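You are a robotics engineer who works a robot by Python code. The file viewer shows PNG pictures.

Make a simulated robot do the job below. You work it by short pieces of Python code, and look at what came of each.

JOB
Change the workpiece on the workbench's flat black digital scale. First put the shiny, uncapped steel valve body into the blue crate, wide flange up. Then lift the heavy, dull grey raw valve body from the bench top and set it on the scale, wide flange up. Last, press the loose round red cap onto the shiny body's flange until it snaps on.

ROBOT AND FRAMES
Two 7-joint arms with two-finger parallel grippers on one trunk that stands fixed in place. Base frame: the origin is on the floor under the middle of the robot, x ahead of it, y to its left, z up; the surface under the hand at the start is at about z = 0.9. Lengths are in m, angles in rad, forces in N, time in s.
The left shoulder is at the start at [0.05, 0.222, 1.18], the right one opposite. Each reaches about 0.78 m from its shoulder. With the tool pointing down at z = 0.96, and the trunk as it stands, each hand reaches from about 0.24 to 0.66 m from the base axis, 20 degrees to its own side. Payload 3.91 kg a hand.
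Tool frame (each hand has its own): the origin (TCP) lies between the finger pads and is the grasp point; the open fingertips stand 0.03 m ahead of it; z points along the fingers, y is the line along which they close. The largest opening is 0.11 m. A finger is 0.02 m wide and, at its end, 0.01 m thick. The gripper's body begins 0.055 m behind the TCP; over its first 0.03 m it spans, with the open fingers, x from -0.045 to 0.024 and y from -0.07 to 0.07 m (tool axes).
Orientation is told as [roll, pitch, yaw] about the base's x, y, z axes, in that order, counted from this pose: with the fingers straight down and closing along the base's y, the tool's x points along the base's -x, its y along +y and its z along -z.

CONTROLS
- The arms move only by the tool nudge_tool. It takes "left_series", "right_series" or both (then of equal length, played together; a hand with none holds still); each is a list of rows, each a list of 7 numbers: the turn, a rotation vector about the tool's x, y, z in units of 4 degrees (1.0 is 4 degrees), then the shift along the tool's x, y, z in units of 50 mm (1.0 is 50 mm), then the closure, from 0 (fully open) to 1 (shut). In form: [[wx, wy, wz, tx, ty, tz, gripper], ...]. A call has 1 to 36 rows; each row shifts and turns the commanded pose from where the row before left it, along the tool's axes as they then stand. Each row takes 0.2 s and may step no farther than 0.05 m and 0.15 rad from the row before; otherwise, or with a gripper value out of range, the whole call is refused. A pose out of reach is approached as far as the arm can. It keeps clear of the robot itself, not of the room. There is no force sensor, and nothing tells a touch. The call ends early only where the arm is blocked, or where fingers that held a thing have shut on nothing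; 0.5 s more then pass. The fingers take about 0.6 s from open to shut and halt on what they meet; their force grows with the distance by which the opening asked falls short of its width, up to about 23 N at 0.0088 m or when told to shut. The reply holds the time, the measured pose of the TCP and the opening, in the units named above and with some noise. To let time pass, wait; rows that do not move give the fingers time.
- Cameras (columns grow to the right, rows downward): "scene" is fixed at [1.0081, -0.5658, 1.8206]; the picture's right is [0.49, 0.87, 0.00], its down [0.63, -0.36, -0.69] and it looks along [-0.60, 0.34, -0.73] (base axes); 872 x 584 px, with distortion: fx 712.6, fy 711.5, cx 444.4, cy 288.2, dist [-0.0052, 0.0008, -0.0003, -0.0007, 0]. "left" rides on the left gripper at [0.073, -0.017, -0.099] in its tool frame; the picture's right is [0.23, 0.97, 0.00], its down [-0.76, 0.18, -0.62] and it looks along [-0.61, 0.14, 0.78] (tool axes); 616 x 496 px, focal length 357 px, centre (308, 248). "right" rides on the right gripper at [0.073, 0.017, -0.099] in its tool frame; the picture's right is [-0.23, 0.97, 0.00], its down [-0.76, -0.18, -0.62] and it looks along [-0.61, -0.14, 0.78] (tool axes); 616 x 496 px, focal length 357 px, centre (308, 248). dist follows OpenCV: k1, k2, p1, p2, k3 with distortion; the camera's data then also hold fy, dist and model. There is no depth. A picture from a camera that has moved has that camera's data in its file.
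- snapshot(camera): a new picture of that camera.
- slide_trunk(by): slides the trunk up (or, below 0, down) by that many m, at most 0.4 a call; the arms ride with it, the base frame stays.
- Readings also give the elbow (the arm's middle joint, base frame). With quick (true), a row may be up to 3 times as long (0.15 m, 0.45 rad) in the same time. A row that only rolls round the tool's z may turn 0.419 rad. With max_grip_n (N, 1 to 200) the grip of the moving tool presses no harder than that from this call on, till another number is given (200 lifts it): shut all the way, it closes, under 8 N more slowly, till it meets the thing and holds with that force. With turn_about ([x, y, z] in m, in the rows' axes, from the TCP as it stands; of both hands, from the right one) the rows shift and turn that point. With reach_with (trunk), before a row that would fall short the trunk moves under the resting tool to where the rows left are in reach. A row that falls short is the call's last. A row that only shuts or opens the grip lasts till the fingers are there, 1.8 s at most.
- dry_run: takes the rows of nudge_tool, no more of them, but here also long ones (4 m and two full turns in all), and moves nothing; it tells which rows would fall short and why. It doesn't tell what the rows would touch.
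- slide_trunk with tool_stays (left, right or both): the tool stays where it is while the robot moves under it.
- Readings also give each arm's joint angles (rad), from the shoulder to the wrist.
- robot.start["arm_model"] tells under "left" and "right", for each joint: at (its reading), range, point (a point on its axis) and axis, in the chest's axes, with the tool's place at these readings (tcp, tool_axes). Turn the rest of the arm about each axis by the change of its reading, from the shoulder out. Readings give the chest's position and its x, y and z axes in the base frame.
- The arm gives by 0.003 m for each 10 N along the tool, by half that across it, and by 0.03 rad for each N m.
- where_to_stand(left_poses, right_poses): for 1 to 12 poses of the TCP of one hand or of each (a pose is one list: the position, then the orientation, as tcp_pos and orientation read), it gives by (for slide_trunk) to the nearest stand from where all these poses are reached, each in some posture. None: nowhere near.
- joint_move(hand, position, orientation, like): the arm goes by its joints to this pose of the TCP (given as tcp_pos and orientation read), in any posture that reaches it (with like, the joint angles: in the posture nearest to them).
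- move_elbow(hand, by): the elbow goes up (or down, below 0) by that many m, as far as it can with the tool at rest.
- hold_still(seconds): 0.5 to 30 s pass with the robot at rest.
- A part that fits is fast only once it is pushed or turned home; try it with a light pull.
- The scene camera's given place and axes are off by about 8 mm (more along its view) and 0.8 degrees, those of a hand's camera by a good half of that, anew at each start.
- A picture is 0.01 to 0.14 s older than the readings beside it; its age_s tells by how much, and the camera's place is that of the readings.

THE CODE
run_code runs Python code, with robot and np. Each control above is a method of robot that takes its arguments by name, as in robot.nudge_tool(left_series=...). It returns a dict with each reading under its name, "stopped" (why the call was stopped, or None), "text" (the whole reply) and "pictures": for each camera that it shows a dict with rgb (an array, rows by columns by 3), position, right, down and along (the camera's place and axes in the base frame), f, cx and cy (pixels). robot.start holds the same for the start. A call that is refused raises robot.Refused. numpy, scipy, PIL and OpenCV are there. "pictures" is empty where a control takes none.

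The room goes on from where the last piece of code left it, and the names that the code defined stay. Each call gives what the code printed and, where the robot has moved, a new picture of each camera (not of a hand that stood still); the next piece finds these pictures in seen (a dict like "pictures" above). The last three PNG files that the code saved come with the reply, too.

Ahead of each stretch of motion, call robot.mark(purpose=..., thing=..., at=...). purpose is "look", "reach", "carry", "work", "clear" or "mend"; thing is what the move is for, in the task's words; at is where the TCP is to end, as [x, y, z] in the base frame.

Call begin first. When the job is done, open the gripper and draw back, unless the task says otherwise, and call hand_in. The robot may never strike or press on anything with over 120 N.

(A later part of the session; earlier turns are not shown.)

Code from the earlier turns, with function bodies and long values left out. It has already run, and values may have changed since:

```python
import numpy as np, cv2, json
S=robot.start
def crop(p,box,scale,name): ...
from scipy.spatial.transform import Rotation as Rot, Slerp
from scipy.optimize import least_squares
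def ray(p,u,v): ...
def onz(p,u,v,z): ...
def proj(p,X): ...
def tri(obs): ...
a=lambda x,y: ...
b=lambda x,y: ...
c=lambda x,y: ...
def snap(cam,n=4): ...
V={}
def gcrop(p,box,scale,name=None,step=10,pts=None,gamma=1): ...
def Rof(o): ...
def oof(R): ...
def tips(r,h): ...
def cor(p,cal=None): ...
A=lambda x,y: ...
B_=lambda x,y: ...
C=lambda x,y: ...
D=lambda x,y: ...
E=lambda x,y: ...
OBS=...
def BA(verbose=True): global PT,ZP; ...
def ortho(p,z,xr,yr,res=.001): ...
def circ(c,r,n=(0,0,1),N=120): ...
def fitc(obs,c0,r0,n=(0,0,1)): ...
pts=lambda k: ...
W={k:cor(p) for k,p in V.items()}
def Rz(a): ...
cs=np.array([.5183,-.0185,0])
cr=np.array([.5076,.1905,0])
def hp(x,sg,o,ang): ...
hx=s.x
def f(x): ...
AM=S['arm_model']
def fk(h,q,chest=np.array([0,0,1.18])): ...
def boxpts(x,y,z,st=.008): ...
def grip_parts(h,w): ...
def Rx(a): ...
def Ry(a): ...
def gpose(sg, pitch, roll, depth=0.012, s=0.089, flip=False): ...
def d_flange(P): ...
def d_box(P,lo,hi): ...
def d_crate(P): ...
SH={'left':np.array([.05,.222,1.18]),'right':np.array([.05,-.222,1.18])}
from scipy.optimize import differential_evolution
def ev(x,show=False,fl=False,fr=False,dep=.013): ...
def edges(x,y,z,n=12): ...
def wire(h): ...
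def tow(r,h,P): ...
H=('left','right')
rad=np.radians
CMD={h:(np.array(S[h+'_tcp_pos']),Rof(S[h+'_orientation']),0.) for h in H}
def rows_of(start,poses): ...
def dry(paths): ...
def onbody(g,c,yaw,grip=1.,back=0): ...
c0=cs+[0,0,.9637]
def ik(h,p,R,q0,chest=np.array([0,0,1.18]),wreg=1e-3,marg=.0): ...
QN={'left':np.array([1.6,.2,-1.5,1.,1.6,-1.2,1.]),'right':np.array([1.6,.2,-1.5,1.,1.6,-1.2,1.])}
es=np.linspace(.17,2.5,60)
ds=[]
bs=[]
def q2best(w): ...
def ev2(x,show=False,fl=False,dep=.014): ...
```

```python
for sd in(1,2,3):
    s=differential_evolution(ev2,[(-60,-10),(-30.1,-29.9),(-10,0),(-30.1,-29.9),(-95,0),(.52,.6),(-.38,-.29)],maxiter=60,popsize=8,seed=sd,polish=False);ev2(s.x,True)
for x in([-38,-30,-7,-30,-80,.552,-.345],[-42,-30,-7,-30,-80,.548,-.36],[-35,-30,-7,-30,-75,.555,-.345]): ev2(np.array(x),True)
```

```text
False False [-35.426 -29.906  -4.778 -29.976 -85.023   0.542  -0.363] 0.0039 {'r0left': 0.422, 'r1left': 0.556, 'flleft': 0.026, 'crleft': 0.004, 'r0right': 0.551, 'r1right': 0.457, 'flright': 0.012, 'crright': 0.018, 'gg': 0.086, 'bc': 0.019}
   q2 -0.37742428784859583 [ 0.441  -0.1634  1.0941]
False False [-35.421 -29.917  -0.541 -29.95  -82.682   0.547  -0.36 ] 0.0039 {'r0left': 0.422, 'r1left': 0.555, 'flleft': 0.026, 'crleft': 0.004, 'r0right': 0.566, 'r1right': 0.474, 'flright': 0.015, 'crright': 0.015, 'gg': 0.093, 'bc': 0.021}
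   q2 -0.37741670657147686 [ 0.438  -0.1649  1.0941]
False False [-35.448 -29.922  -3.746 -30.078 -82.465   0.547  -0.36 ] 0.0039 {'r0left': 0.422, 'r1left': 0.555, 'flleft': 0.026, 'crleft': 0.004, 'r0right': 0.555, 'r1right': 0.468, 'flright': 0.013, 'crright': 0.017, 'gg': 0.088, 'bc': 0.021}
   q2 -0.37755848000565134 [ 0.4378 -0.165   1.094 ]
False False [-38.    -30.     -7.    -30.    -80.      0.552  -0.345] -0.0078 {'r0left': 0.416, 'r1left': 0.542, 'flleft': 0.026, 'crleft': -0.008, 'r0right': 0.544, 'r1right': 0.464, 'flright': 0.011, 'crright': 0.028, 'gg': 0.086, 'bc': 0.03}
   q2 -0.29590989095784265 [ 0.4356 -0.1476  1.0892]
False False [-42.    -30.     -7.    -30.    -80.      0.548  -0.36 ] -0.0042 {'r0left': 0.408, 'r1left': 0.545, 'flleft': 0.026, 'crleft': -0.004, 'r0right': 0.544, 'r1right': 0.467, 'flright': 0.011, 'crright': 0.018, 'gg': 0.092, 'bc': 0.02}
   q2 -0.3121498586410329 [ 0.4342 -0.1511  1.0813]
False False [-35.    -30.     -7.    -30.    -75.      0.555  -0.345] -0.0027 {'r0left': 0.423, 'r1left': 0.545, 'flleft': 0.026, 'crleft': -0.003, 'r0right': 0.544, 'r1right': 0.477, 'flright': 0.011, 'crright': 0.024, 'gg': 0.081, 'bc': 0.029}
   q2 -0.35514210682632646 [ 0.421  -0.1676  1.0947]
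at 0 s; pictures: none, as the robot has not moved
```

```python
def grip_dense(h,w):
    f=[edges((-.01,.01),(s*w/2,s*(w/2+.01)),(0,.03),10) for s in(-1,1)]+[edges((-.01,.01),(s*w/2,s*(w/2+.015)),(-.065,0),22) for s in(-1,1)]
    cy=-.017 if h=='left' else .017
    b=[edges((-.024,.024),(-.056,.056),(-.1,-.055),25),edges((-.045,-.024),(-.018,.018),(-.1,-.062),10),edges((.053,.093),(cy-.02,cy+.02),(-.119,-.082),10)]+[circ([0,0,z],.04,N=16) for z in np.arange(-.11,-.235,-.02)]
    return np.vstack(f+b)
GP={'left':np.vstack([grip_dense('left',.092)]),'right':np.vstack([grip_dense('right',.085),grip_dense('right',.066)[:768]])}
for rl in(0,-8):
    s=differential_evolution(lambda x:ev2(x,dep=.015),[(-50,-25),(rl-.1,rl+.1),(-8,-4),(-30.1,-29.9),(-90,-50),(.52,.57),(-.37,-.32)],maxiter=40,popsize=8,seed=1,polish=False);ev2(s.x,True,dep=.015)
for x in([-40,0,-6,-30,-75,.541,-.346],[-39,0,-6,-30,-72,.544,-.344]): ev2(np.array(x),True,dep=.015)
```

```text
False False [-44.509   0.011  -4.552 -30.092 -78.858   0.535  -0.358] 0.0071 {'r0left': 0.344, 'r1left': 0.569, 'flleft': 0.043, 'crleft': 0.007, 'r0right': 0.552, 'r1right': 0.462, 'flright': 0.007, 'crright': 0.01, 'gg': 0.1, 'bc': 0.022}
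   q2 -0.35813606828082706 [ 0.49   -0.1296  1.0962]
False False [-41.718  -7.965  -4.335 -29.994 -70.886   0.559  -0.352] 0.0085 {'r0left': 0.363, 'r1left': 0.56, 'flleft': 0.038, 'crleft': 0.008, 'r0right': 0.553, 'r1right': 0.497, 'flright': 0.007, 'crright': 0.009, 'gg': 0.097, 'bc': 0.026}
   q2 -0.35003342596160775 [ 0.465  -0.1456  1.1015]
False False [-40.      0.     -6.    -30.    -75.      0.541  -0.346] 0.0005 {'r0left': 0.35, 'r1left': 0.565, 'flleft': 0.042, 'crleft': 0.0, 'r0right': 0.547, 'r1right': 0.466, 'flright': 0.005, 'crright': 0.017, 'gg': 0.095, 'bc': 0.03}
   q2 -0.34301570402043585 [ 0.4839 -0.1328  1.107 ]
False False [-39.      0.     -6.    -30.    -72.      0.544  -0.344] -0.0007 {'r0left': 0.352, 'r1left': 0.562, 'flleft': 0.042, 'crleft': -0.001, 'r0right': 0.547, 'r1right': 0.474, 'flright': 0.005, 'crright': 0.017, 'gg': 0.094, 'bc': 0.027}
   q2 -0.33684258697174907 [ 0.4766 -0.1367  1.1093]
at 0 s; pictures: none, as the robot has not moved
```

```python
for x in([-42,-5,-4,-30,-76,.548,-.352],[-42,-6,-4,-30,-78,.546,-.352],[-41,-6,-4,-30,-78,.544,-.35]): ev2(np.array(x),True,dep=.015)
G1={'left':gpose(-1,rad(-42),rad(-6),.015,.088),'right':gpose(1,rad(-4),rad(-30),.013,.089)}
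pre=onbody(G1['right'],c0,0,0,.13)
qs=np.array(S['right_joint angles'])
for q0 in(QN['right'],[1.9,.3,-.8,1.,1.,-1.5,.6],[1.2,.3,-2.,1.,2.2,-1.,.6]):
    qe,e=ik('right',pre[0],pre[1],np.array(q0));print(qe,e,pre[0])
    for t in np.linspace(0,1,9):
        p,R,pt,_=fk('right',qs+(qe-qs)*t);print('  ',p.round(3),R[:,2].round(2),pt[3].round(2))
```

```text
False False [-42.     -5.     -4.    -30.    -76.      0.548  -0.352] 0.0071 {'r0left': 0.357, 'r1left': 0.565, 'flleft': 0.039, 'crleft': 0.007, 'r0right': 0.554, 'r1right': 0.478, 'flright': 0.007, 'crright': 0.011, 'gg': 0.099, 'bc': 0.027}
   q2 -0.34965318838423043 [ 0.4804 -0.1358  1.1018]
False False [-42.     -6.     -4.    -30.    -78.      0.546  -0.352] 0.0053 {'r0left': 0.359, 'r1left': 0.566, 'flleft': 0.039, 'crleft': 0.005, 'r0right': 0.554, 'r1right': 0.472, 'flright': 0.007, 'crright': 0.013, 'gg': 0.099, 'bc': 0.027}
   q2 -0.3521524006393021 [ 0.4834 -0.1341  1.1015]
False False [-41.     -6.     -4.    -30.    -78.      0.544  -0.35 ] 0.0057 {'r0left': 0.36, 'r1left': 0.565, 'flleft': 0.039, 'crleft': 0.006, 'r0right': 0.554, 'r1right': 0.469, 'flright': 0.007, 'crright': 0.014, 'gg': 0.098, 'bc': 0.029}
   q2 -0.347756877117063 [ 0.4817 -0.1348  1.1039]
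[ 1.5967  0.381  -1.3297  0.9412  1.8439 -1.4435  0.5861] 3.8016229865459363e-06 [ 0.5973 -0.0898  1.0872]
   [ 0.357 -0.284  1.249] [ 0. -0. -1.] [ 0.11 -0.43  1.38]
   [ 0.362 -0.379  1.252] [ 0.16  0.2  -0.97] [ 0.07 -0.48  1.33]
   [ 0.368 -0.448  1.215] [ 0.28  0.38 -0.88] [ 0.05 -0.51  1.27]
   [ 0.392 -0.473  1.154] [ 0.34  0.54 -0.77] [ 0.07 -0.52  1.19]
   [ 0.439 -0.448  1.094] [ 0.32  0.67 -0.67] [ 0.11 -0.51  1.14]
   [ 0.496 -0.377  1.055] [ 0.24  0.75 -0.62] [ 0.17 -0.48  1.11]
   [ 0.547 -0.28   1.045] [ 0.13  0.76 -0.64] [ 0.24 -0.44  1.11]
   [ 0.58  -0.178  1.058] [ 0.05  0.68 -0.74] [ 0.3  -0.38  1.14]
   [ 0.597 -0.09   1.087] [ 0.07  0.5  -0.86] [ 0.33 -0.31  1.19]
[ 1.3728  0.2566 -0.7577  0.941   1.3464 -1.6975  0.5922] 1.879374330374766e-06 [ 0.5973 -0.0898  1.0872]
   [ 0.357 -0.284  1.249] [ 0. -0. -1.] [ 0.11 -0.43  1.38]
   [ 0.363 -0.382  1.257] [ 0.18  0.16 -0.97] [ 0.07 -0.48  1.33]
   [ 0.367 -0.459  1.225] [ 0.3   0.3  -0.91] [ 0.06 -0.51  1.26]
   [ 0.387 -0.495  1.164] [ 0.37  0.43 -0.83] [ 0.07 -0.52  1.18]
   [ 0.43  -0.481  1.098] [ 0.36  0.55 -0.76] [ 0.11 -0.51  1.12]
   [ 0.489 -0.419  1.052] [ 0.29  0.64 -0.71] [ 0.17 -0.48  1.08]
   [ 0.546 -0.321  1.036] [ 0.18  0.68 -0.71] [ 0.24 -0.42  1.07]
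   [ 0.584 -0.205  1.051] [ 0.09  0.63 -0.77] [ 0.3  -0.36  1.09]
   [ 0.597 -0.09   1.087] [ 0.07  0.5  -0.86] [ 0.34 -0.28  1.14]
[ 1.7962  0.3841 -1.7786  0.9412  2.2339 -1.273   0.4981] 2.323495271069213e-06 [ 0.5973 -0.0898  1.0872]
   [ 0.357 -0.284  1.249] [ 0. -0. -1.] [ 0.11 -0.43  1.38]
   [ 0.36  -0.378  1.247] [ 0.15  0.25 -0.96] [ 0.07 -0.48  1.33]
   [ 0.368 -0.441  1.205] [ 0.27  0.47 -0.84] [ 0.05 -0.51  1.26]
   [ 0.397 -0.454  1.142] [ 0.32  0.65 -0.69] [ 0.07 -0.52  1.19]
   [ 0.447 -0.415  1.085] [ 0.28  0.77 -0.57] [ 0.11 -0.51  1.14]
   [ 0.502 -0.334  1.053] [ 0.18  0.84 -0.51] [ 0.18 -0.48  1.12]
   [ 0.545 -0.236  1.046] [ 0.06  0.83 -0.56] [ 0.25 -0.44  1.13]
   [ 0.574 -0.148  1.058] [-0.    0.71 -0.7 ] [ 0.3  -0.38  1.17]
   [ 0.597 -0.09   1.087] [ 0.07  0.5  -0.86] [ 0.33 -0.32  1.24]
at 0 s; pictures: none, as the robot has not moved
```

```python
G1={'left':gpose(-1,rad(-42),rad(-5),.015,.088),'right':gpose(1,rad(-4),rad(-30),.013,.089)}
pre=onbody(G1['right'],c0,0,0,.165)
qe,e=ik('right',pre[0],pre[1],np.array([1.7,.3,-1.5,1,1.9,-1.3,.6]))
GO=grip_dense('right',.11)
cl=[d_crate(GO@fk('right',qs+(qe-qs)*t)[1].T+fk('right',qs+(qe-qs)*t)[0]) for t in np.linspace(0,1,30)]
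print(qe,e,min(cl))
def show(r):
    global LAST;LAST=r
    print('stopped:',r['stopped'],'t',r['time_s'],'chest',r['chest position'])
    for h in H:
        dp=np.array(r[h+'_tcp_pos'])-CMD[h][0];dr=Rot.from_matrix(Rof(r[h+'_orientation'])@CMD[h][1].T).as_rotvec()
        print(h,r[h+'_tcp_pos'],'w',r[h+'_grip_width'],'err',dp,dr.round(3),'q',r[h+'_joint angles'],'elb',r[h+'_elbow'])
    ex=[l for l in r['text'].split('\n') if not l.startswith(('time_s','left_','right_','chest','trunk travel'))]
    if ex: print(ex)
if min(cl)>.03:
    robot.mark(purpose='reach',thing='shiny steel valve body',at=[float(v) for v in pre[0]])
    r=robot.joint_move(hand='right',position=pre[0].tolist(),orientation=oof(pre[1]).tolist(),like=qe.tolist())
    CMD['right']=pre;show(r)
```

```text
[ 1.7125  0.4167 -1.4634  0.928   1.9898 -1.4487  0.5561] 1.2947926581229391e-06 0.036706489671395066
stopped: None t 4.4 chest [-0.0007, -0.0003, 1.1793]
left [0.2717, 0.0635, 1.2987] w 0.1102 err [0.     0.     0.0001] [0. 0. 0.] q [2.295, 0.419, -1.292, 1.719, 2.374, -1.951, 1.562] elb [0.2552, 0.3233, 1.3699]
right [0.5945, -0.1068, 1.1174] w 0.11 err [-0.0004  0.0005 -0.0001] [-0.001 -0.003  0.004] q [1.679, 0.412, -1.384, 0.929, 1.923, -1.48, 0.565] elb [0.3281, -0.3234, 1.209]
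at 4 s; pictures: scene, right
```

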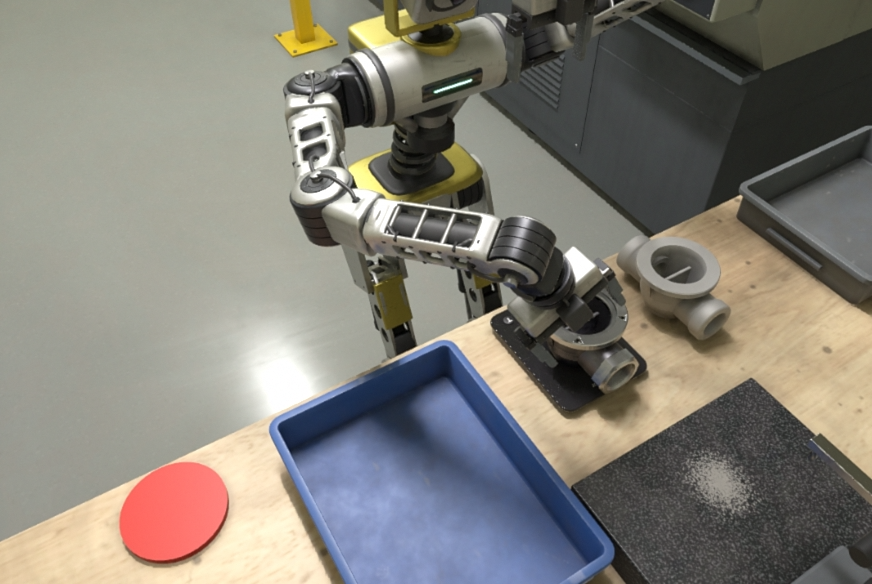

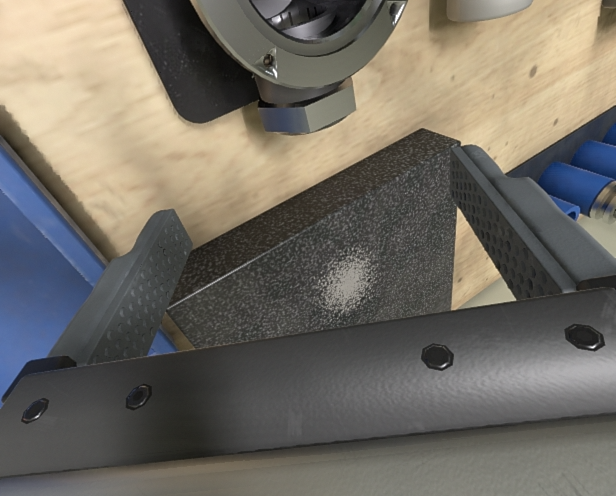

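```python
V['right1']=snap('right');V['scene1']=snap('scene');R1=LAST
P=np.vstack([[hp(hx,sg,o,an) for sg in(-1,1) for o in(0,1) for an in range(0,360,60)],circ([*cs[:2],1.014],.0666,N=60),[PT[k] for k in('h3','h4','k3')]])
gcrop(V['right1'],(170,0,430,150),5,'a.png',pts=proj(cor(V['right1']),P),gamma=.8)
def smooth(t): return t*t*(3-2*t)
def seg(a,b,n,ease=True):
    sl=Slerp([0,1],Rot.from_matrix([a[1],b[1]]));out=[]
    for t in np.arange(1,n+1)/n:
        s=smooth(t) if ease else t
        out.append((a[0]+(b[0]-a[0])*s,sl(min(s,1)).as_matrix(),float(np.clip(a[2]+(b[2]-a[2])*s,0,1))))
    return out
def flow(way,v=.035,w=.11,blend=.35,n=None,acc=.22):
    # smooth path through way points (corners rounded), eased at both ends
    L=np.r_[0,np.cumsum([max(np.linalg.norm(b[0]-a[0])/v,np.linalg.norm(Rot.from_matrix(a[1].T@b[1]).as_rotvec())/w,1e-3) for a,b in zip(way,way[1:])])]
    n=n or int(np.ceil(L[-1]/(1-acc)));t=np.arange(1,n+1)/n
    s=np.where(t<acc,t*t/(2*acc),np.where(t>1-acc,1-acc-(1-t)**2/(2*acc),t-acc/2))/(1-acc)*L[-1]
    sl=Slerp(L,Rot.from_matrix([a[1] for a in way]));Pp=np.array([np.r_[a[0],a[2]] for a in way]);out=[];hb=blend*np.diff(L).min()
    for x in s:
        hh=max(min(hb,x,L[-1]-x),0);u=np.clip(x+np.linspace(-hh,hh,9),0,L[-1])
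        m=np.array([np.interp(u,L,Pp[:,i]).mean() for i in range(4)]);out.append((m[:3],sl(u).mean().as_matrix(),float(np.clip(m[3],0,1))))
    return out
def go(paths,**kw):
    ser={h+'_series':rows_of(CMD[h],P) for h,P in paths.items()}
    r=robot.nudge_tool(**ser,**kw)
    for h,P in paths.items(): CMD[h]=P[-1]
    show(r);return r
preL=onbody(G1['left'],c0,0,0,.085)
PL=flow([CMD['left'],preL]);print(len(PL),preL[0],dry({'left':PL})['text'])
c1=np.array([.548,-.352,.95]);yaw1=rad(-76)
P={h:[onbody(G1[h],c0,0,0,.085),onbody(G1[h],c0,0,0)]+[onbody(G1[h],np.r_[(c0+(c1-c0)*t)[:2],1.05],yaw1*t,0) for t in np.linspace(0,1,9)]+[onbody(G1[h],c1,yaw1,0),onbody(G1[h],c1,yaw1,0,.08)] for h in H}
print(dry(P)['text'])
```

```text
11 [ 0.3634 -0.025   1.0377] every row is in reach
every row is in reach
at 4 s; pictures: scene, a.png
```

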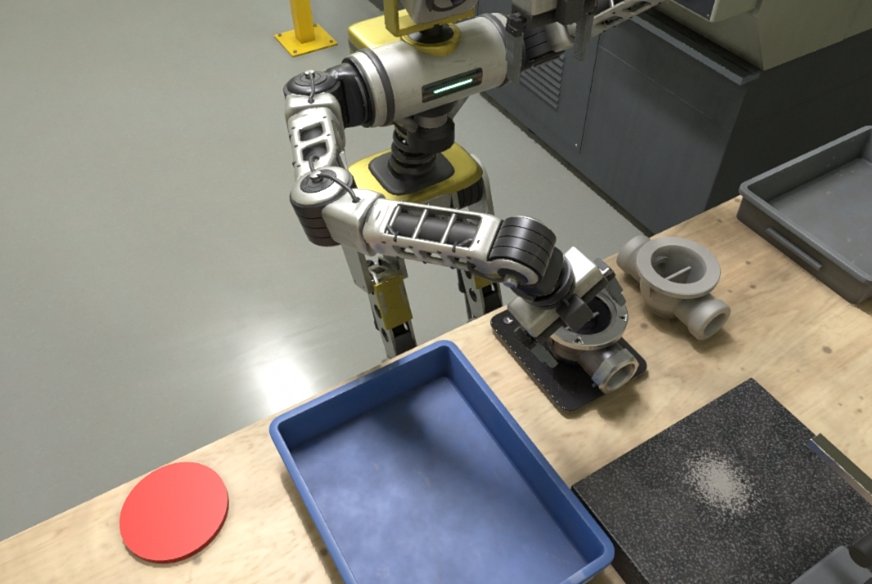

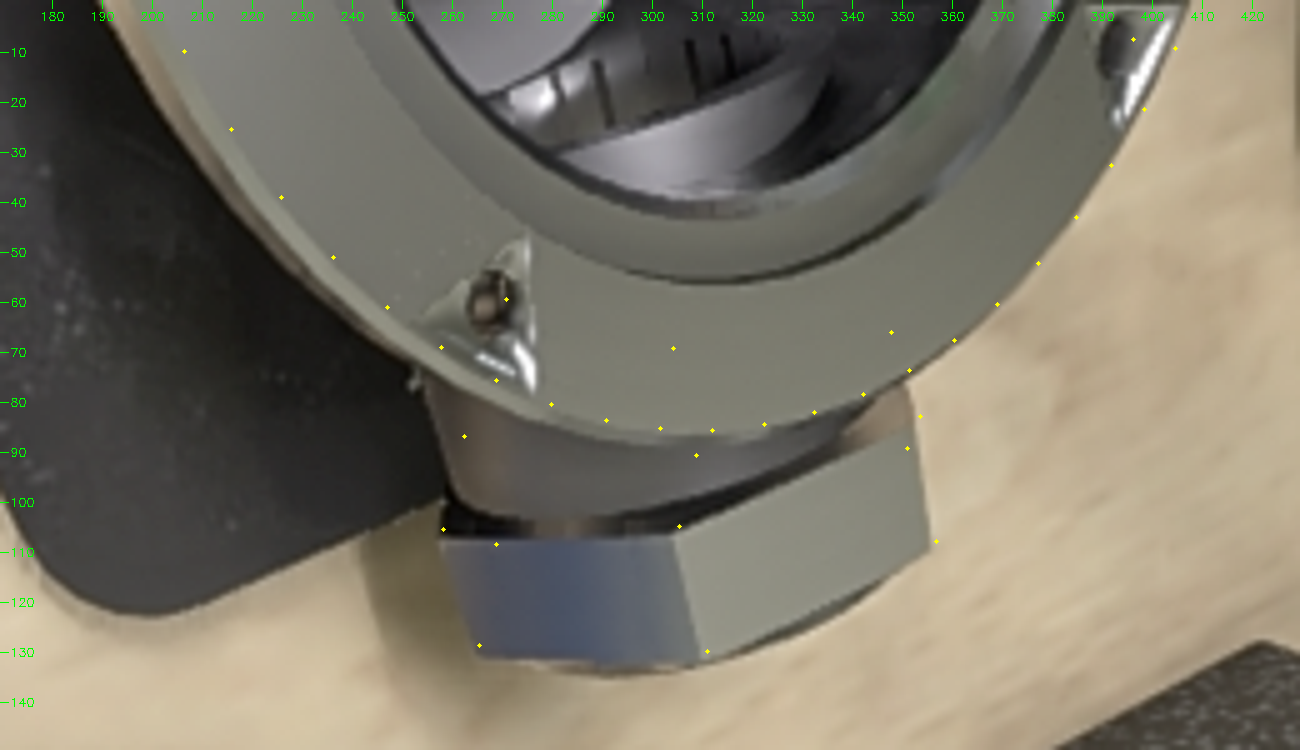

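```python
cs=np.array([.5188,-.019,0]);c0=cs+[0,0,.9637]
gw=lambda w:1-w/.11
PL=flow([CMD['left'],onbody(G1['left'],c0,0,gw(.1),.085),onbody(G1['left'],c0,0,gw(.098))],v=.03)
PR=flow([CMD['right'],onbody(G1['right'],c0,0,gw(.084),.08),onbody(G1['right'],c0,0,gw(.084))],n=len(PL))
def minclear(h,P,c,yaw=0):
    return min(d_flange((grip_dense(h,.11*(1-g))@R.T+p-c)@Rz(yaw)) for p,R,g in P), min((grip_dense(h,.11*(1-g))@R.T+p)[:,2].min() for p,R,g in P)
print(len(PL),minclear('left',PL,c0),minclear('right',PR,c0))
t=dry({'left':PL,'right':PR})['text'];print(t)
if t.startswith('every'):
    robot.mark(purpose='reach',thing='shiny steel valve body',at=PR[-1][0].tolist())
    r=go({'left':PL,'right':PR})
```

```text
17 (np.float64(0.039748314946567505), np.float64(0.9407872135282086)) (np.float64(0.005718912992413371), np.float64(0.9224093224563308))
every row is in reach
stopped: None t 8.1 chest [-0.0005, -0.0003, 1.1791]
left [0.4218, -0.0185, 0.9767] w 0.0979 err [0.001  0.0015 0.0019] [-0.    -0.     0.003] q [1.927, 0.009, -2.082, 1.963, 1.037, -1.342, 2.075] elb [0.33, 0.2088, 1.2734]
right [0.6072, -0.0257, 0.9753] w 0.0847 err [ 0.0003 -0.0002  0.0004] [ 0.001 -0.003  0.004] q [1.454, 0.208, -1.461, 0.805, 1.843, -1.213, 0.525] elb [0.346, -0.2638, 1.1463]
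["left joints allow a turn about the tool's z of: [3.142, -2.269]", "right joints allow a turn about the tool's z of: [2.443, -3.491]"]
at 8 s; pictures: scene, right, left
```

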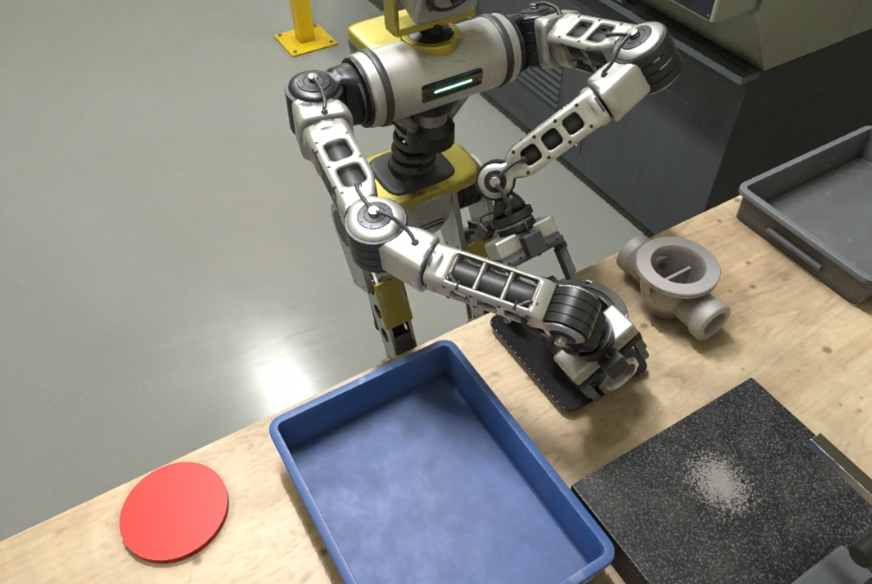

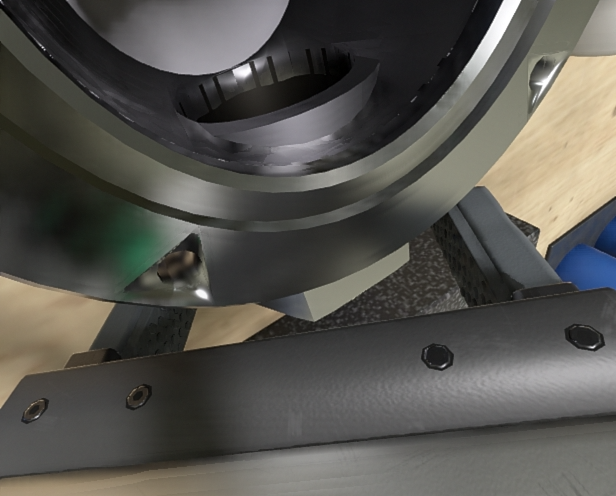

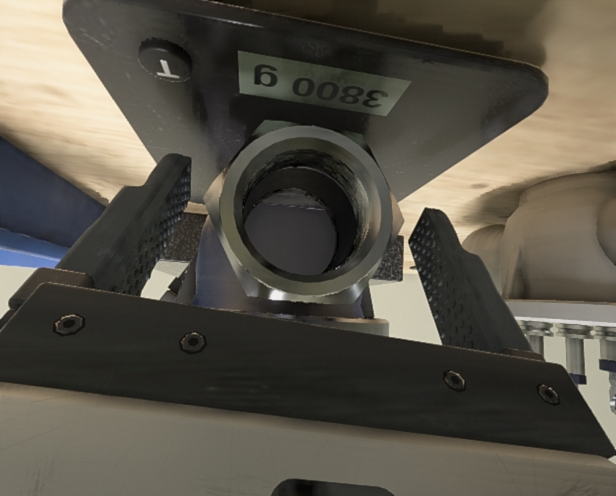

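```python
V['left2']=snap('left');V['right2']=snap('right');R2=LAST
P=np.vstack([[hp(hx,sg,o,an) for sg in(-1,1) for o in(0,1) for an in range(0,360,60)],circ([*cs[:2],1.014],.0666,N=60),[PT[k] for k in('h3','h4','T','d1','d2','d3')],circ(c0-[.1,0,0],.028,(1,0,0),24)])
gcrop(V['left2'],(120,20,500,350),3,'a.png',20,pts=proj(cor(V['left2']),P),gamma=.7)
gcrop(V['right2'],(0,0,616,380),2,'b.png',20,pts=proj(cor(V['right2']),P),gamma=.7)
```

```text
at 8 s; pictures: a.png, b.png
```

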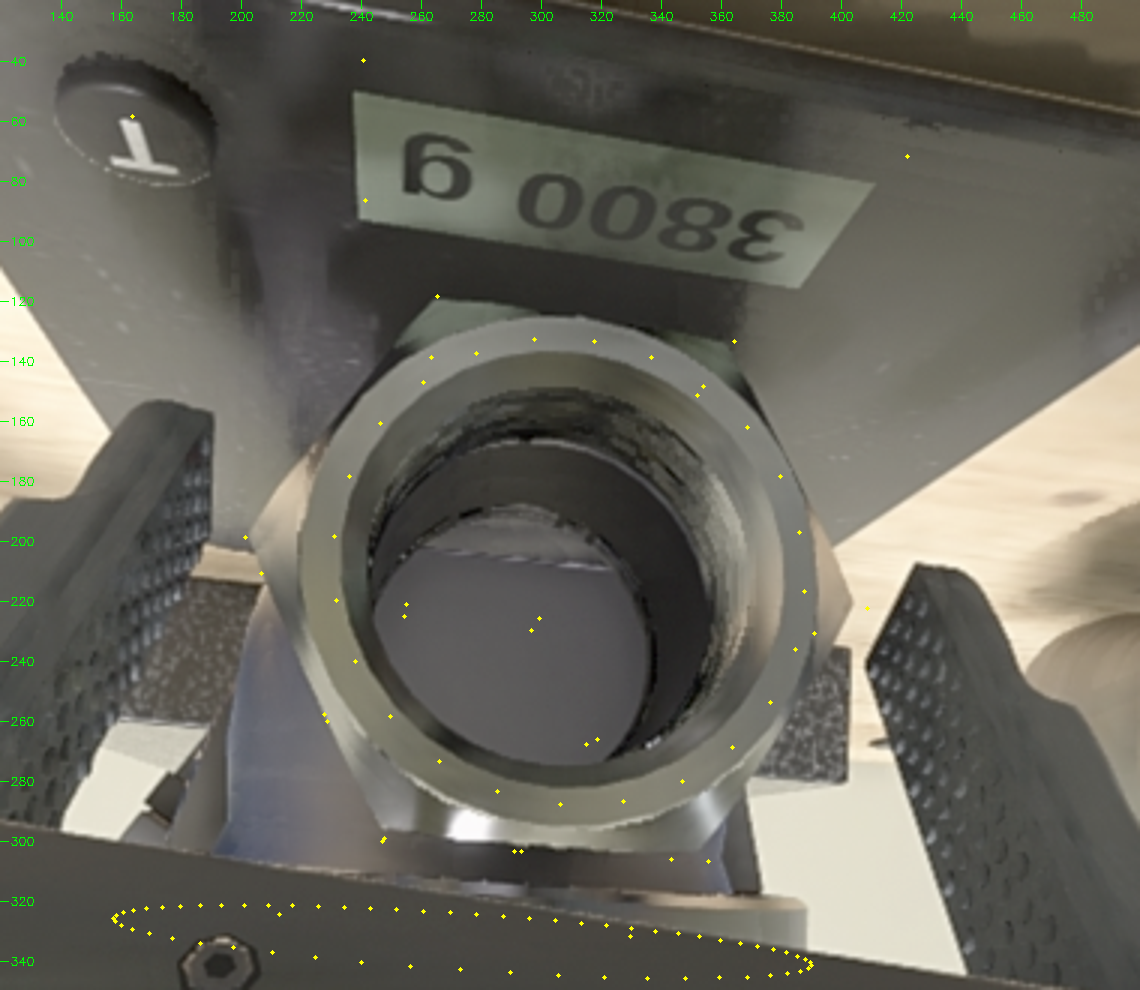

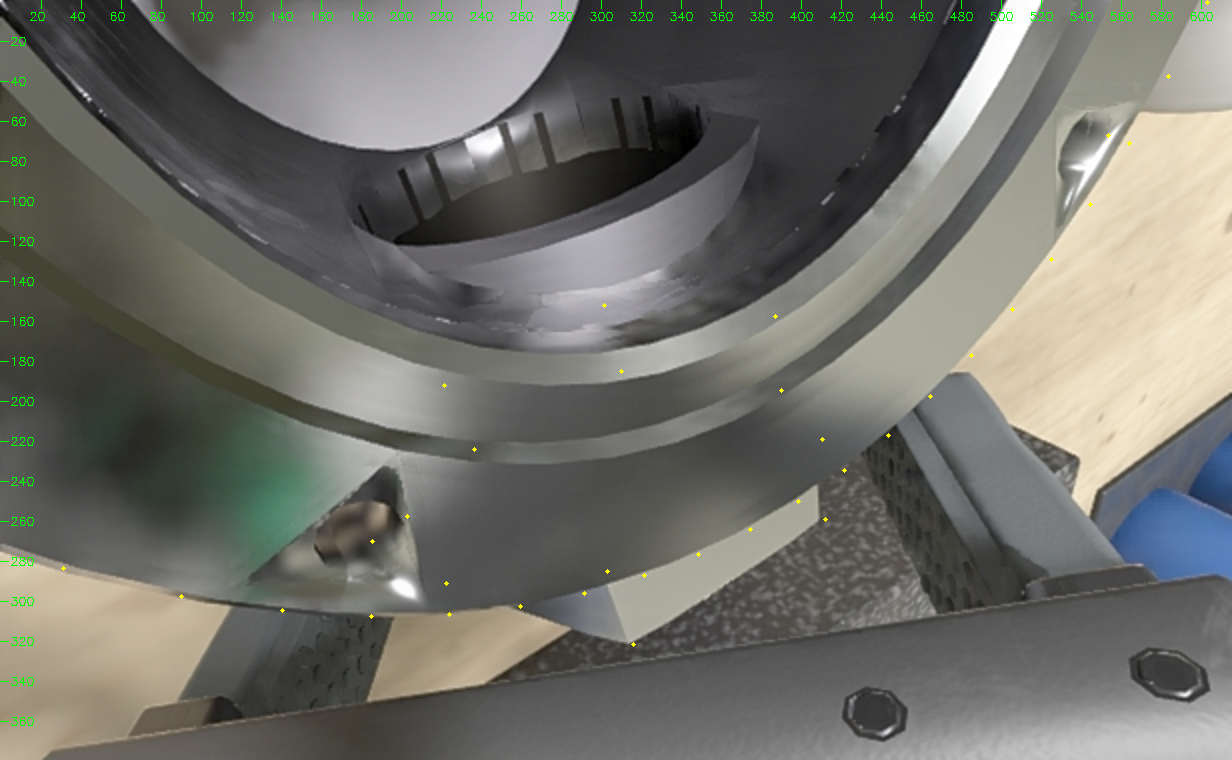

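```python
CMD['left']=(CMD['left'][0]+np.array([.001,.0015,.0017]),CMD['left'][1],CMD['left'][2])
robot.mark(purpose='reach',thing='shiny steel valve body',at=CMD['right'][0].tolist())
r=go({h:[onbody(G1[h],c0,0,gw(.088 if h=='left' else .078)),onbody(G1[h],c0,0,1.)] for h in H})
V['left3']=snap('left',2);V['right3']=snap('right',2);R3=LAST
if .068<r['left_grip_width']<.08 and .06<r['right_grip_width']<.078:
    P={h:flow([CMD[h],onbody(G1[h],c0+[0,0,.022],0)],n=6) for h in H}
    robot.mark(purpose='carry',thing='shiny steel valve body',at=onbody(G1['right'],c1,yaw1)[0].tolist())
    r=go(P)
```

```text
stopped: None t 9.7 chest [-0.0004, -0.0004, 1.1791]
left [0.4218, -0.0193, 0.9744] w 0.0767 err [ 0.001   0.0007 -0.0004] [-0.003 -0.002  0.001] q [1.922, 0.005, -2.082, 1.965, 1.033, -1.346, 2.08] elb [0.3331, 0.2087, 1.2723]
right [0.608, -0.0266, 0.9746] w 0.0667 err [ 0.0011 -0.0011 -0.0003] [-0.002  0.001  0.003] q [1.454, 0.209, -1.461, 0.806, 1.84, -1.213, 0.529] elb [0.346, -0.2638, 1.1463]
["left joints allow a turn about the tool's z of: [2.967, -2.269]", "right joints allow a turn about the tool's z of: [2.443, -3.491]"]
stopped: None t 12.0 chest [-0.001, -0.0005, 1.1792]
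left [0.4202, -0.02, 0.9951] w 0.0734 err [-0.0006 -0.     -0.0017] [ 0.    -0.006 -0.004] q [1.969, 0.021, -2.051, 1.983, 1.079, -1.351, 2.051] elb [0.3256, 0.2113, 1.2851]
right [0.6071, -0.0234, 0.9998] w 0.0676 err [0.0002 0.0021 0.0029] [ 0.002 -0.001  0.003] q [1.489, 0.206, -1.438, 0.81, 1.841, -1.251, 0.55] elb [0.3445, -0.2653, 1.1576]
["left joints allow a turn about the tool's z of: [4.014, -1.571]", "right joints allow a turn about the tool's z of: [2.443, -3.491]"]
at 12 s; pictures: scene, right, left
```

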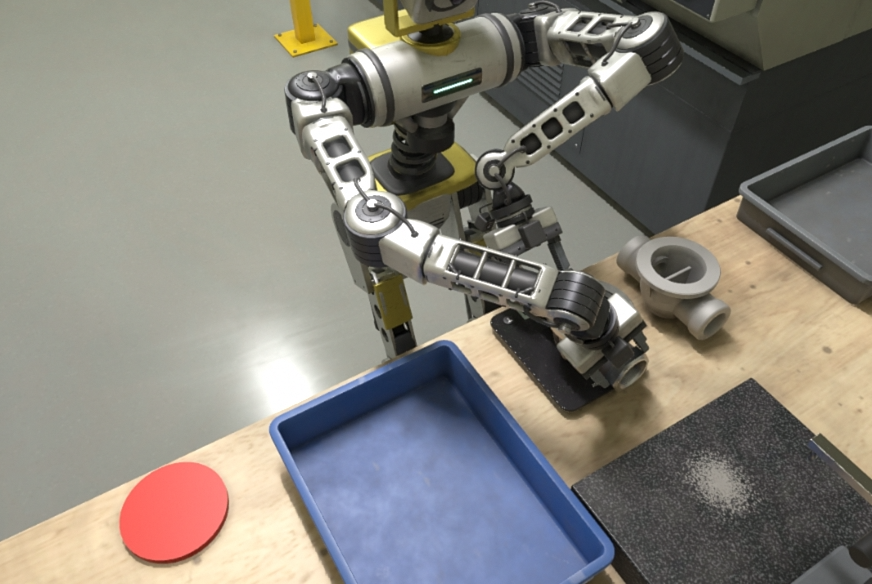

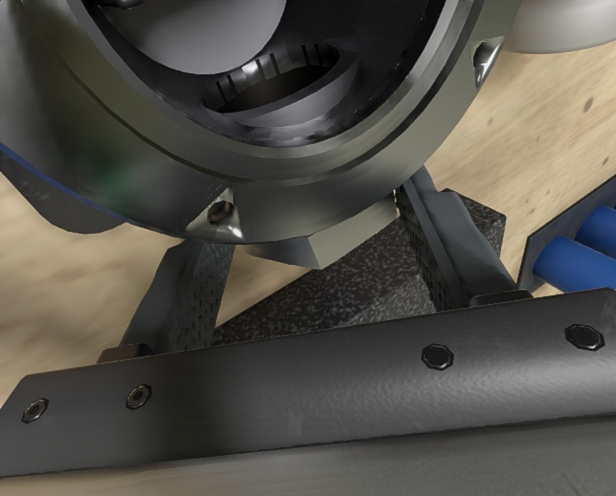

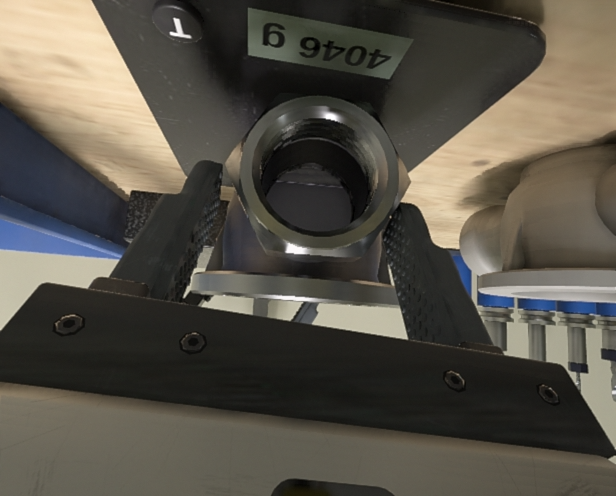

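```python
V['left4']=snap('left');V['right4']=snap('right');V['scene4']=snap('scene');R4=LAST
P=np.vstack([[hp(hx,-1,o,an) for o in(0,1) for an in range(0,360,60)],circ([*cs[:2],1.014],.0666,N=60),circ([*cs[:2],1.006],.0666,N=60),circ([*cr[:2],.997],.0666,N=60),circ([*cr[:2],.989],.0666,N=60)])
gcrop(V['left4'],(150,0,616,330),2.8,'a.png',20,pts=proj(cor(V['left4']),P),gamma=.6)
P=np.vstack([[hp(hx,1,o,an) for o in(0,1) for an in range(0,360,60)],circ([*cs[:2],1.014],.0666,N=60),[PT[k] for k in('h3','h4')]])
gcrop(V['right4'],(0,0,616,380),2,'b.png',20,pts=proj(cor(V['right4']),P),gamma=.7)
gcrop(V['left2'],(440,140,616,340),5,'c.png',10,gamma=.6)
```

```text
at 12 s; pictures: a.png, b.png, c.png
```

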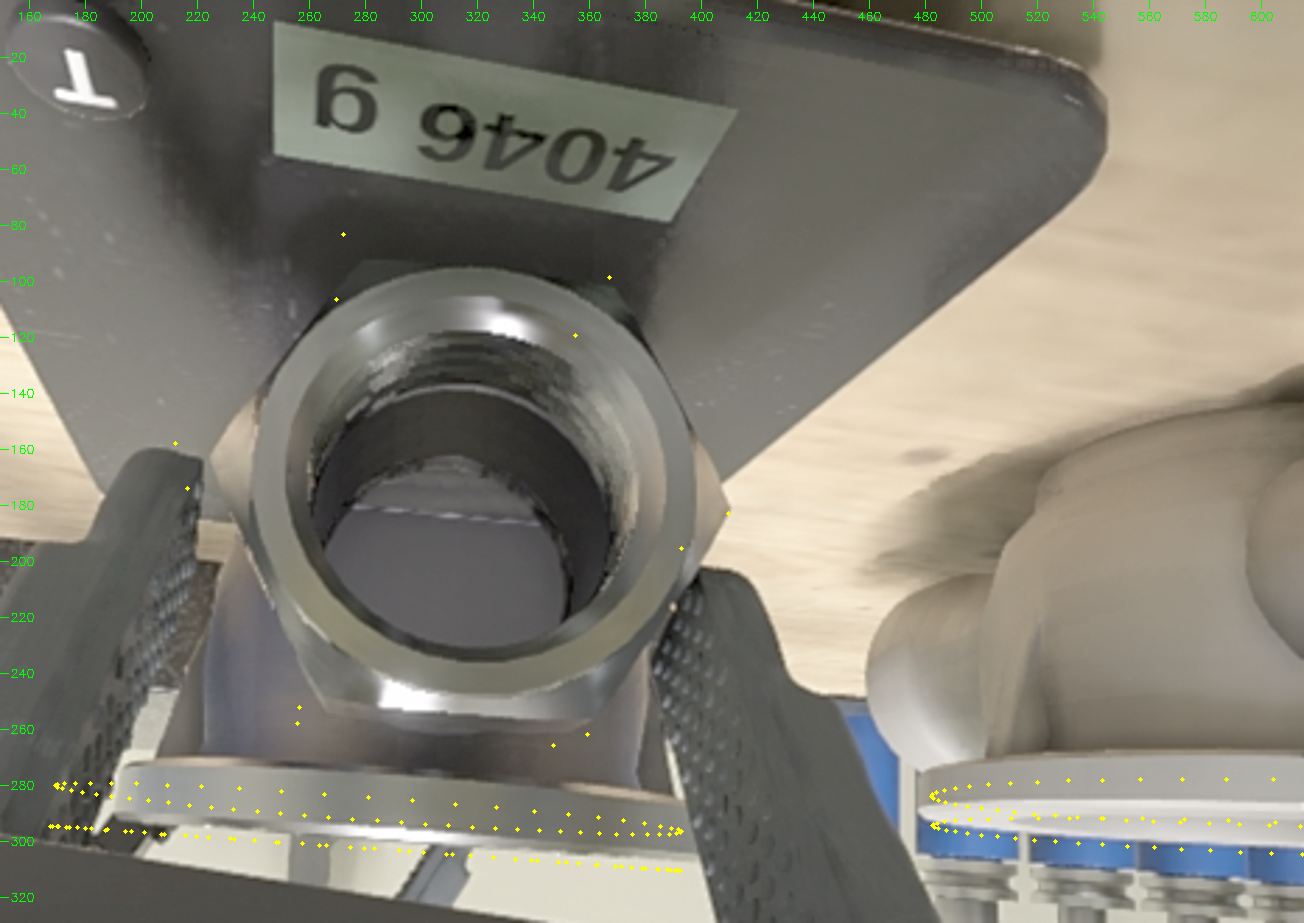

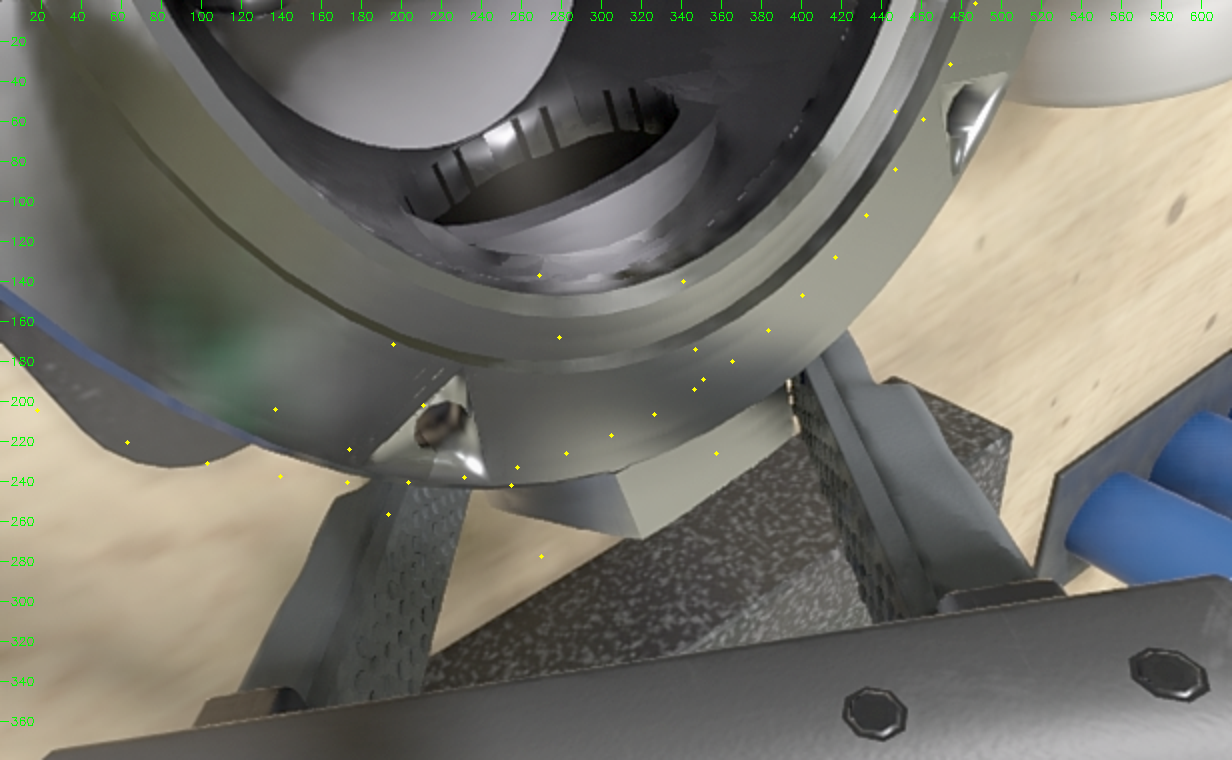

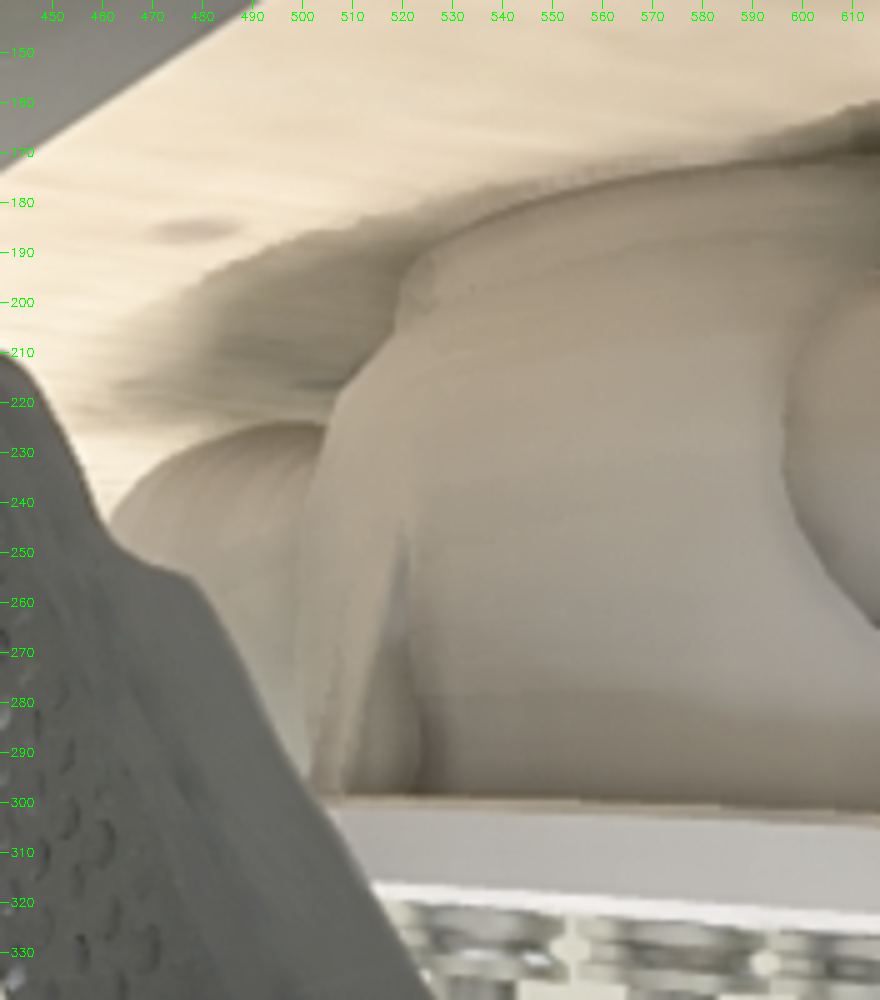

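```python
def add(n,pl,*o):
    if n not in OBS: OBS[n]=(pl,[])
    OBS[n][1].extend(o)
add('d1','sc',('left2',237.5,50),('left4',247,7));add('d2','sc',('left2',238.5,92.5),('left4',247,54.5));add('d3','sc',('left2',411.5,80.5),('left4',413,38.5))
add('d4','sc',('left2',386,115.5),('left4',389,78.5),B_(443,228));add('k1','b',('left2',479,185.5),('left4',480,162))
add('h4','fl',('right1',267.5,60),('right2',178,266))
add('n180',None,('left2',202,199.5),('left0',194,159));add('n0',None,('left2',404,220.5),('left0',252.5,170))
add('n120',None,('left2',246,296),('left0',202.5,173));add('n60',None,('left2',353,303),('left0',234,178))
add('f0_120',None,('right1',304,106.5),('scene0',605.5,357.5));add('f0_60',None,('right1',352,84),('scene0',625,348));add('f0_180',None,('right1',257,107.5),('scene0',590.5,378.5))
add('f1_120',None,('right1',309.5,132),('scene0',613,367),('right2',313,321));add('f1_60',None,('right1',355.5,109.5),('right2',409,261))
add('k4','b',('right1',532.5,71.5),('right4',587.5,104),('left0',391.5,316),('scene0',*proj(W['scene0'],np.array([.9-.180,.5-.1535,.9015]))[0]))
BA()
def sil(k,c,u,v):
    o,d=ray(cor(V[k]),u,v);t=((np.array(c[:2])-o[:2])@d[:2])/(d[:2]@d[:2]);X=o+t*d;return round(float(np.linalg.norm(X[:2]-c[:2])),4),round(float(X[2]),4)
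fr=fitc([A(627,200),A(962,245),A(780,107),A(830,340),B_(691,625),B_(1049,600),B_(890,474),B_(850,753)],[.518,.2,1.0],.068);print('raw flange',fr)
cr=np.r_[fr[0][:2],0]
print('raw',[sil('left4',cr,*p) for p in((478,278),(477.5,291),(502,268),(501,225),(508,195),(521,172))])
cs_old=np.mean([PT[k] for k in('h1','h2','h3','h4')],0);print(cs_old)
print('shiny',[sil('left2',cs_old,*p) for p in((388.5,322),(373,316),(363,314),(192,302),(197,270),(200,245),(177,298))])
cn=cs_old+[0,.0065,0]
print('shiny4',[sil('left4',cn,*p) for p in((192,274),(190,290),(206,269),(223,269),(222,250),(226,225),(377,279),(380,245),(391,280))])
```

```text
cost 65.92794823897053 194 max 5.143016949965979 {'scene': array([-0.0072,  0.02  ,  0.019 ,  0.0053,  0.0049,  0.0027]), 'left': array([-0.004 , -0.009 , -0.0039,  0.0011, -0.0033, -0.0032]), 'right': array([ 0.0106, -0.0005,  0.0025,  0.0008, -0.0009,  0.0017])} [0.0096 0.0283] {'b': np.float64(0.9016904507519242), 'cf': np.float64(0.9048428746915174), 'cr': np.float64(0.9762903484984942), 'fl': np.float64(1.0153760728980088), 'sc': np.float64(0.9200660754125285)} sd z [0.0011 0.0015 0.0015 0.001  0.0009]
T [ 0.4139 -0.0744  0.9216] [0.001  0.0007 0.0016]
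h1 [ 0.4773 -0.0616  1.0155] [0.001  0.0006 0.0011]
h2 [0.4759 0.0227 1.0154] [0.0011 0.0009 0.0011]
h3 [0.5612 0.0223 1.0155] [0.0012 0.0009 0.0011]
h4 [ 0.5605 -0.061   1.0152] [0.0005 0.0005 0.0011]
d1 [ 0.4014 -0.0486  0.92  ] [0.0009 0.0004 0.0009]
d2 [ 0.426  -0.049   0.9198] [0.001  0.0004 0.0009]
d3 [0.401  0.0092 0.9204] [0.001  0.0005 0.0009]
k1 [0.5283 0.1221 0.9015] [0.0013 0.0009 0.001 ]
k2 [ 0.5277 -0.6428  0.9017] [0.0016 0.0014 0.0011]
k3 [0.5467 0.307  0.9017] [0.0015 0.0014 0.0011]
m1 [ 0.5297 -0.3823  0.9048] [0.0013 0.001  0.0015]
m2 [ 0.5883 -0.3321  0.9048] [0.0014 0.001  0.0015]
r1 [ 0.434  -0.351   0.9763] [0.001  0.0008 0.0014]
r2 [ 0.437  -0.306   0.9763] [0.001  0.0008 0.0014]
d4 [0.4253 0.0098 0.92  ] [0.0012 0.0006 0.0009]
n180 [ 0.4253 -0.0573  0.9638] [0.0014 0.0004 0.0008]
n0 [0.4242 0.0182 0.9633] [0.0013 0.0006 0.0009]
n120 [ 0.4246 -0.0386  0.9964] [0.0012 0.0004 0.0008]
n60 [ 0.423  -0.0007  0.996 ] [0.0011 0.0005 0.0008]
f0_120 [ 0.5973 -0.0391  0.9982] [0.0009 0.0011 0.002 ]
f0_60 [ 0.5976 -0.0005  0.9966] [0.0008 0.0012 0.0018]
f0_180 [ 0.5979 -0.058   0.963 ] [0.0008 0.0009 0.002 ]
f1_120 [ 0.6152 -0.0389  0.9964] [0.0008 0.0006 0.0011]
f1_60 [ 0.6143 -0.0017  0.9978] [0.001  0.0009 0.0012]
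k4 [0.7216 0.345  0.9018] [0.0013 0.0015 0.0011]
raw flange (array([0.5088, 0.1895, 0.9953, 0.0665]), np.float64(0.6517229905505063))
raw [(0.0683, 0.9852), (0.0687, 0.9953), (0.0518, 0.9768), (0.0521, 0.9431), (0.0471, 0.919), (0.038, 0.9008)]
[ 0.5187 -0.0194  1.0154]
shiny [(0.0659, 1.0041), (0.0571, 1.0015), (0.0513, 1.0008), (0.0501, 1.0011), (0.0495, 0.9827), (0.0495, 0.9681), (0.0583, 0.9994)]
shiny4 [(0.0612, 1.002), (0.0612, 1.0112), (0.0537, 0.9982), (0.0439, 0.9972), (0.0457, 0.9858), (0.045, 0.9701), (0.0514, 0.9965), (0.0524, 0.9756), (0.0596, 0.9968)]
at 12 s; pictures: none, as the robot has not moved
```

```python
def resid(th=2):
    for n in OBS:
        for k,u,v in OBS[n][1]:
            e=proj(cor(V[k]),PT[n])[0]-[u,v]
            if np.abs(e).max()>th: print(n,k,e)
resid()
def fork(phi,al=rad(50),w=.08,L=.022,gap=.003,zf=.040,Rf=.0663):
    e=np.array([np.cos(phi),np.sin(phi),0]);up=np.array([0,0,1.])
    z=-(np.sin(al)*e+np.cos(al)*up);x=-np.cos(al)*e+np.sin(al)*up
    K=e*np.sqrt(Rf**2-w*w/4)+up*zf
    return K-(.0098+gap)*x+(L-.029)*z,np.c_[x,np.cross(z,x),z]
def d_cyl(r,a,R,a0,a1):
    dr=r-R;dz=np.abs(a-(a0+a1)/2)-(a1-a0)/2
    return np.min(np.hypot(np.maximum(dr,0),np.maximum(dz,0))+np.minimum(np.maximum(dr,dz),0))
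def d_body(P,c,yaw,parts=False):
    Q=(P-c)@Rz(yaw);r=np.hypot(Q[:,0],Q[:,1]);rp=np.hypot(Q[:,1],Q[:,2])
    d=[d_cyl(r,Q[:,2],.0665,.04,.051),d_cyl(r,Q[:,2],.051,-.045,.04),d_cyl(rp,Q[:,0],.032,-.1,.1),d_cyl(rp,np.abs(Q[:,0]),.038,.078,.1)]
    return np.array(d) if parts else min(d)
def gp(h,ps): return grip_dense(h,.11*(1-ps[2]))@ps[1].T+ps[0]
# present pose of the shiny body
hol={k:PT[k]-np.r_[cs_old[:2],0] for k in('h1','h2','h3','h4','n180','n0','f1_120','f1_60','n120','n60')}
def bodypose(obs,x0):
    s=least_squares(lambda x:np.concatenate([proj(cor(V[k]),np.r_[x[:2],x[3]]+Rz(x[2])@hol[n])[0]-[u,v] for n,k,u,v in obs]),x0);print(s.x,s.fun.round(1));return s.x
bp=bodypose([('h4','right4',220,210),('h3','right4',484,56),('f1_120','right4',319,269),('f1_60','right4',396,216),('n180','left4',223.5,162),('n0','left4',410,182),('n120','left4',266,250.5)],[.519,-.012,0,0])
c0=np.array([bp[0],bp[1],.9637]);yaw0=bp[2];craw=cr+[0,0,.9455]
for dl in(10,12):
    F1={'left':fork(rad(90+dl)),'right':fork(-rad(90+dl))}
    print(dl,d_body(gp('left',onbody(F1['left'],c0,yaw0,gw(.08))),c0,yaw0,True),d_body(gp('left',onbody(F1['left'],c0,yaw0,gw(.08))),craw,0))
    for c1,yaw1 in(((.562,-.298,.95),0),((.562,-.298,.95),rad(3)),((.565,-.305,.95),rad(3))):
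        for h in H:
            ps=onbody(F1[h],c1,yaw1,gw(.08));q,e=ik(h,ps[0],ps[1],np.r_[QN[h][:6],0.]);w=ps[0]-.19*ps[1][:,2]
            print('  ',h,q.round(2),round(e,4),np.linalg.norm(w-SH[h]).round(3),round(d_crate(gp(h,ps)),4))
    for h in H:
        ps=onbody(F1[h],c0,yaw0,gw(.08));q,e=ik(h,ps[0],ps[1],np.array(LAST[h+'_joint angles']));print(' pick',h,q.round(2),round(e,4))
```

```text
d1 left2 [ 0.0258 -3.6001]
d1 left4 [-0.3489  2.294 ]
d2 left4 [-0.431   3.3717]
d3 left2 [ 0.8613 -2.748 ]
k1 left4 [0.1158 2.3117]
d4 left4 [-0.5135  2.509 ]
[ 0.5264 -0.0076  0.0853 -0.001 ] [ 1.3 -1.  -6.1 -0.4  0.1 -3.5 -1.2 -1.4  2.4  7.3 -1.   2.3 -1.3  1.6]
10 [0.0024 0.0035 0.0041 0.0203] 0.0072749762560943496
   left [ 1.38 -0.29 -1.46  0.57  1.9  -0.8   2.36] 0.0 0.573 0.0053
   right [ 1.35  0.9  -1.4   0.76  2.36 -1.49  1.5 ] 0.0 0.559 0.0387
   left [ 1.39 -0.25 -1.52  0.68  1.86 -0.72  2.51] 0.0 0.565 0.0038
   right [ 1.34  0.83 -1.34  0.63  2.3  -1.58  1.44] 0.0 0.569 0.0385
   left [ 1.38 -0.3  -1.48  0.6   1.86 -0.75  2.46] 0.0 0.571 0.0084
   right [ 1.34  0.79 -1.3   0.54  2.26 -1.63  1.41] 0.0 0.575 0.034
 pick left [ 1.45  0.75 -1.6   1.65  1.96 -0.7   2.49] 0.0
 pick right [ 1.48  0.71 -1.63  1.47  2.24 -0.86  2.1 ] 0.0
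12 [0.0024 0.0035 0.0026 0.0186] 0.0072749762560943496
   left [ 1.39 -0.26 -1.5   0.65  1.88 -0.75  2.46] 0.0 0.567 0.0042
   right [ 1.35  0.95 -1.44  0.83  2.39 -1.43  1.54] 0.0 0.552 0.039
   left [ 1.4  -0.23 -1.54  0.74  1.81 -0.69  2.61] 0.0 0.56 0.0032
   right [ 1.34  0.88 -1.38  0.72  2.34 -1.52  1.49] 0.0 0.562 0.0386
   left [ 1.39 -0.28 -1.51  0.66  1.81 -0.71  2.56] 0.0 0.566 0.0076
   right [ 1.34  0.85 -1.35  0.64  2.31 -1.56  1.46] 0.0 0.568 0.0341
 pick left [ 1.47  0.76 -1.63  1.68  1.92 -0.66  2.56] 0.0
 pick right [ 1.49  0.73 -1.65  1.51  2.22 -0.81  2.15] 0.0
at 12 s; pictures: none, as the robot has not moved
```

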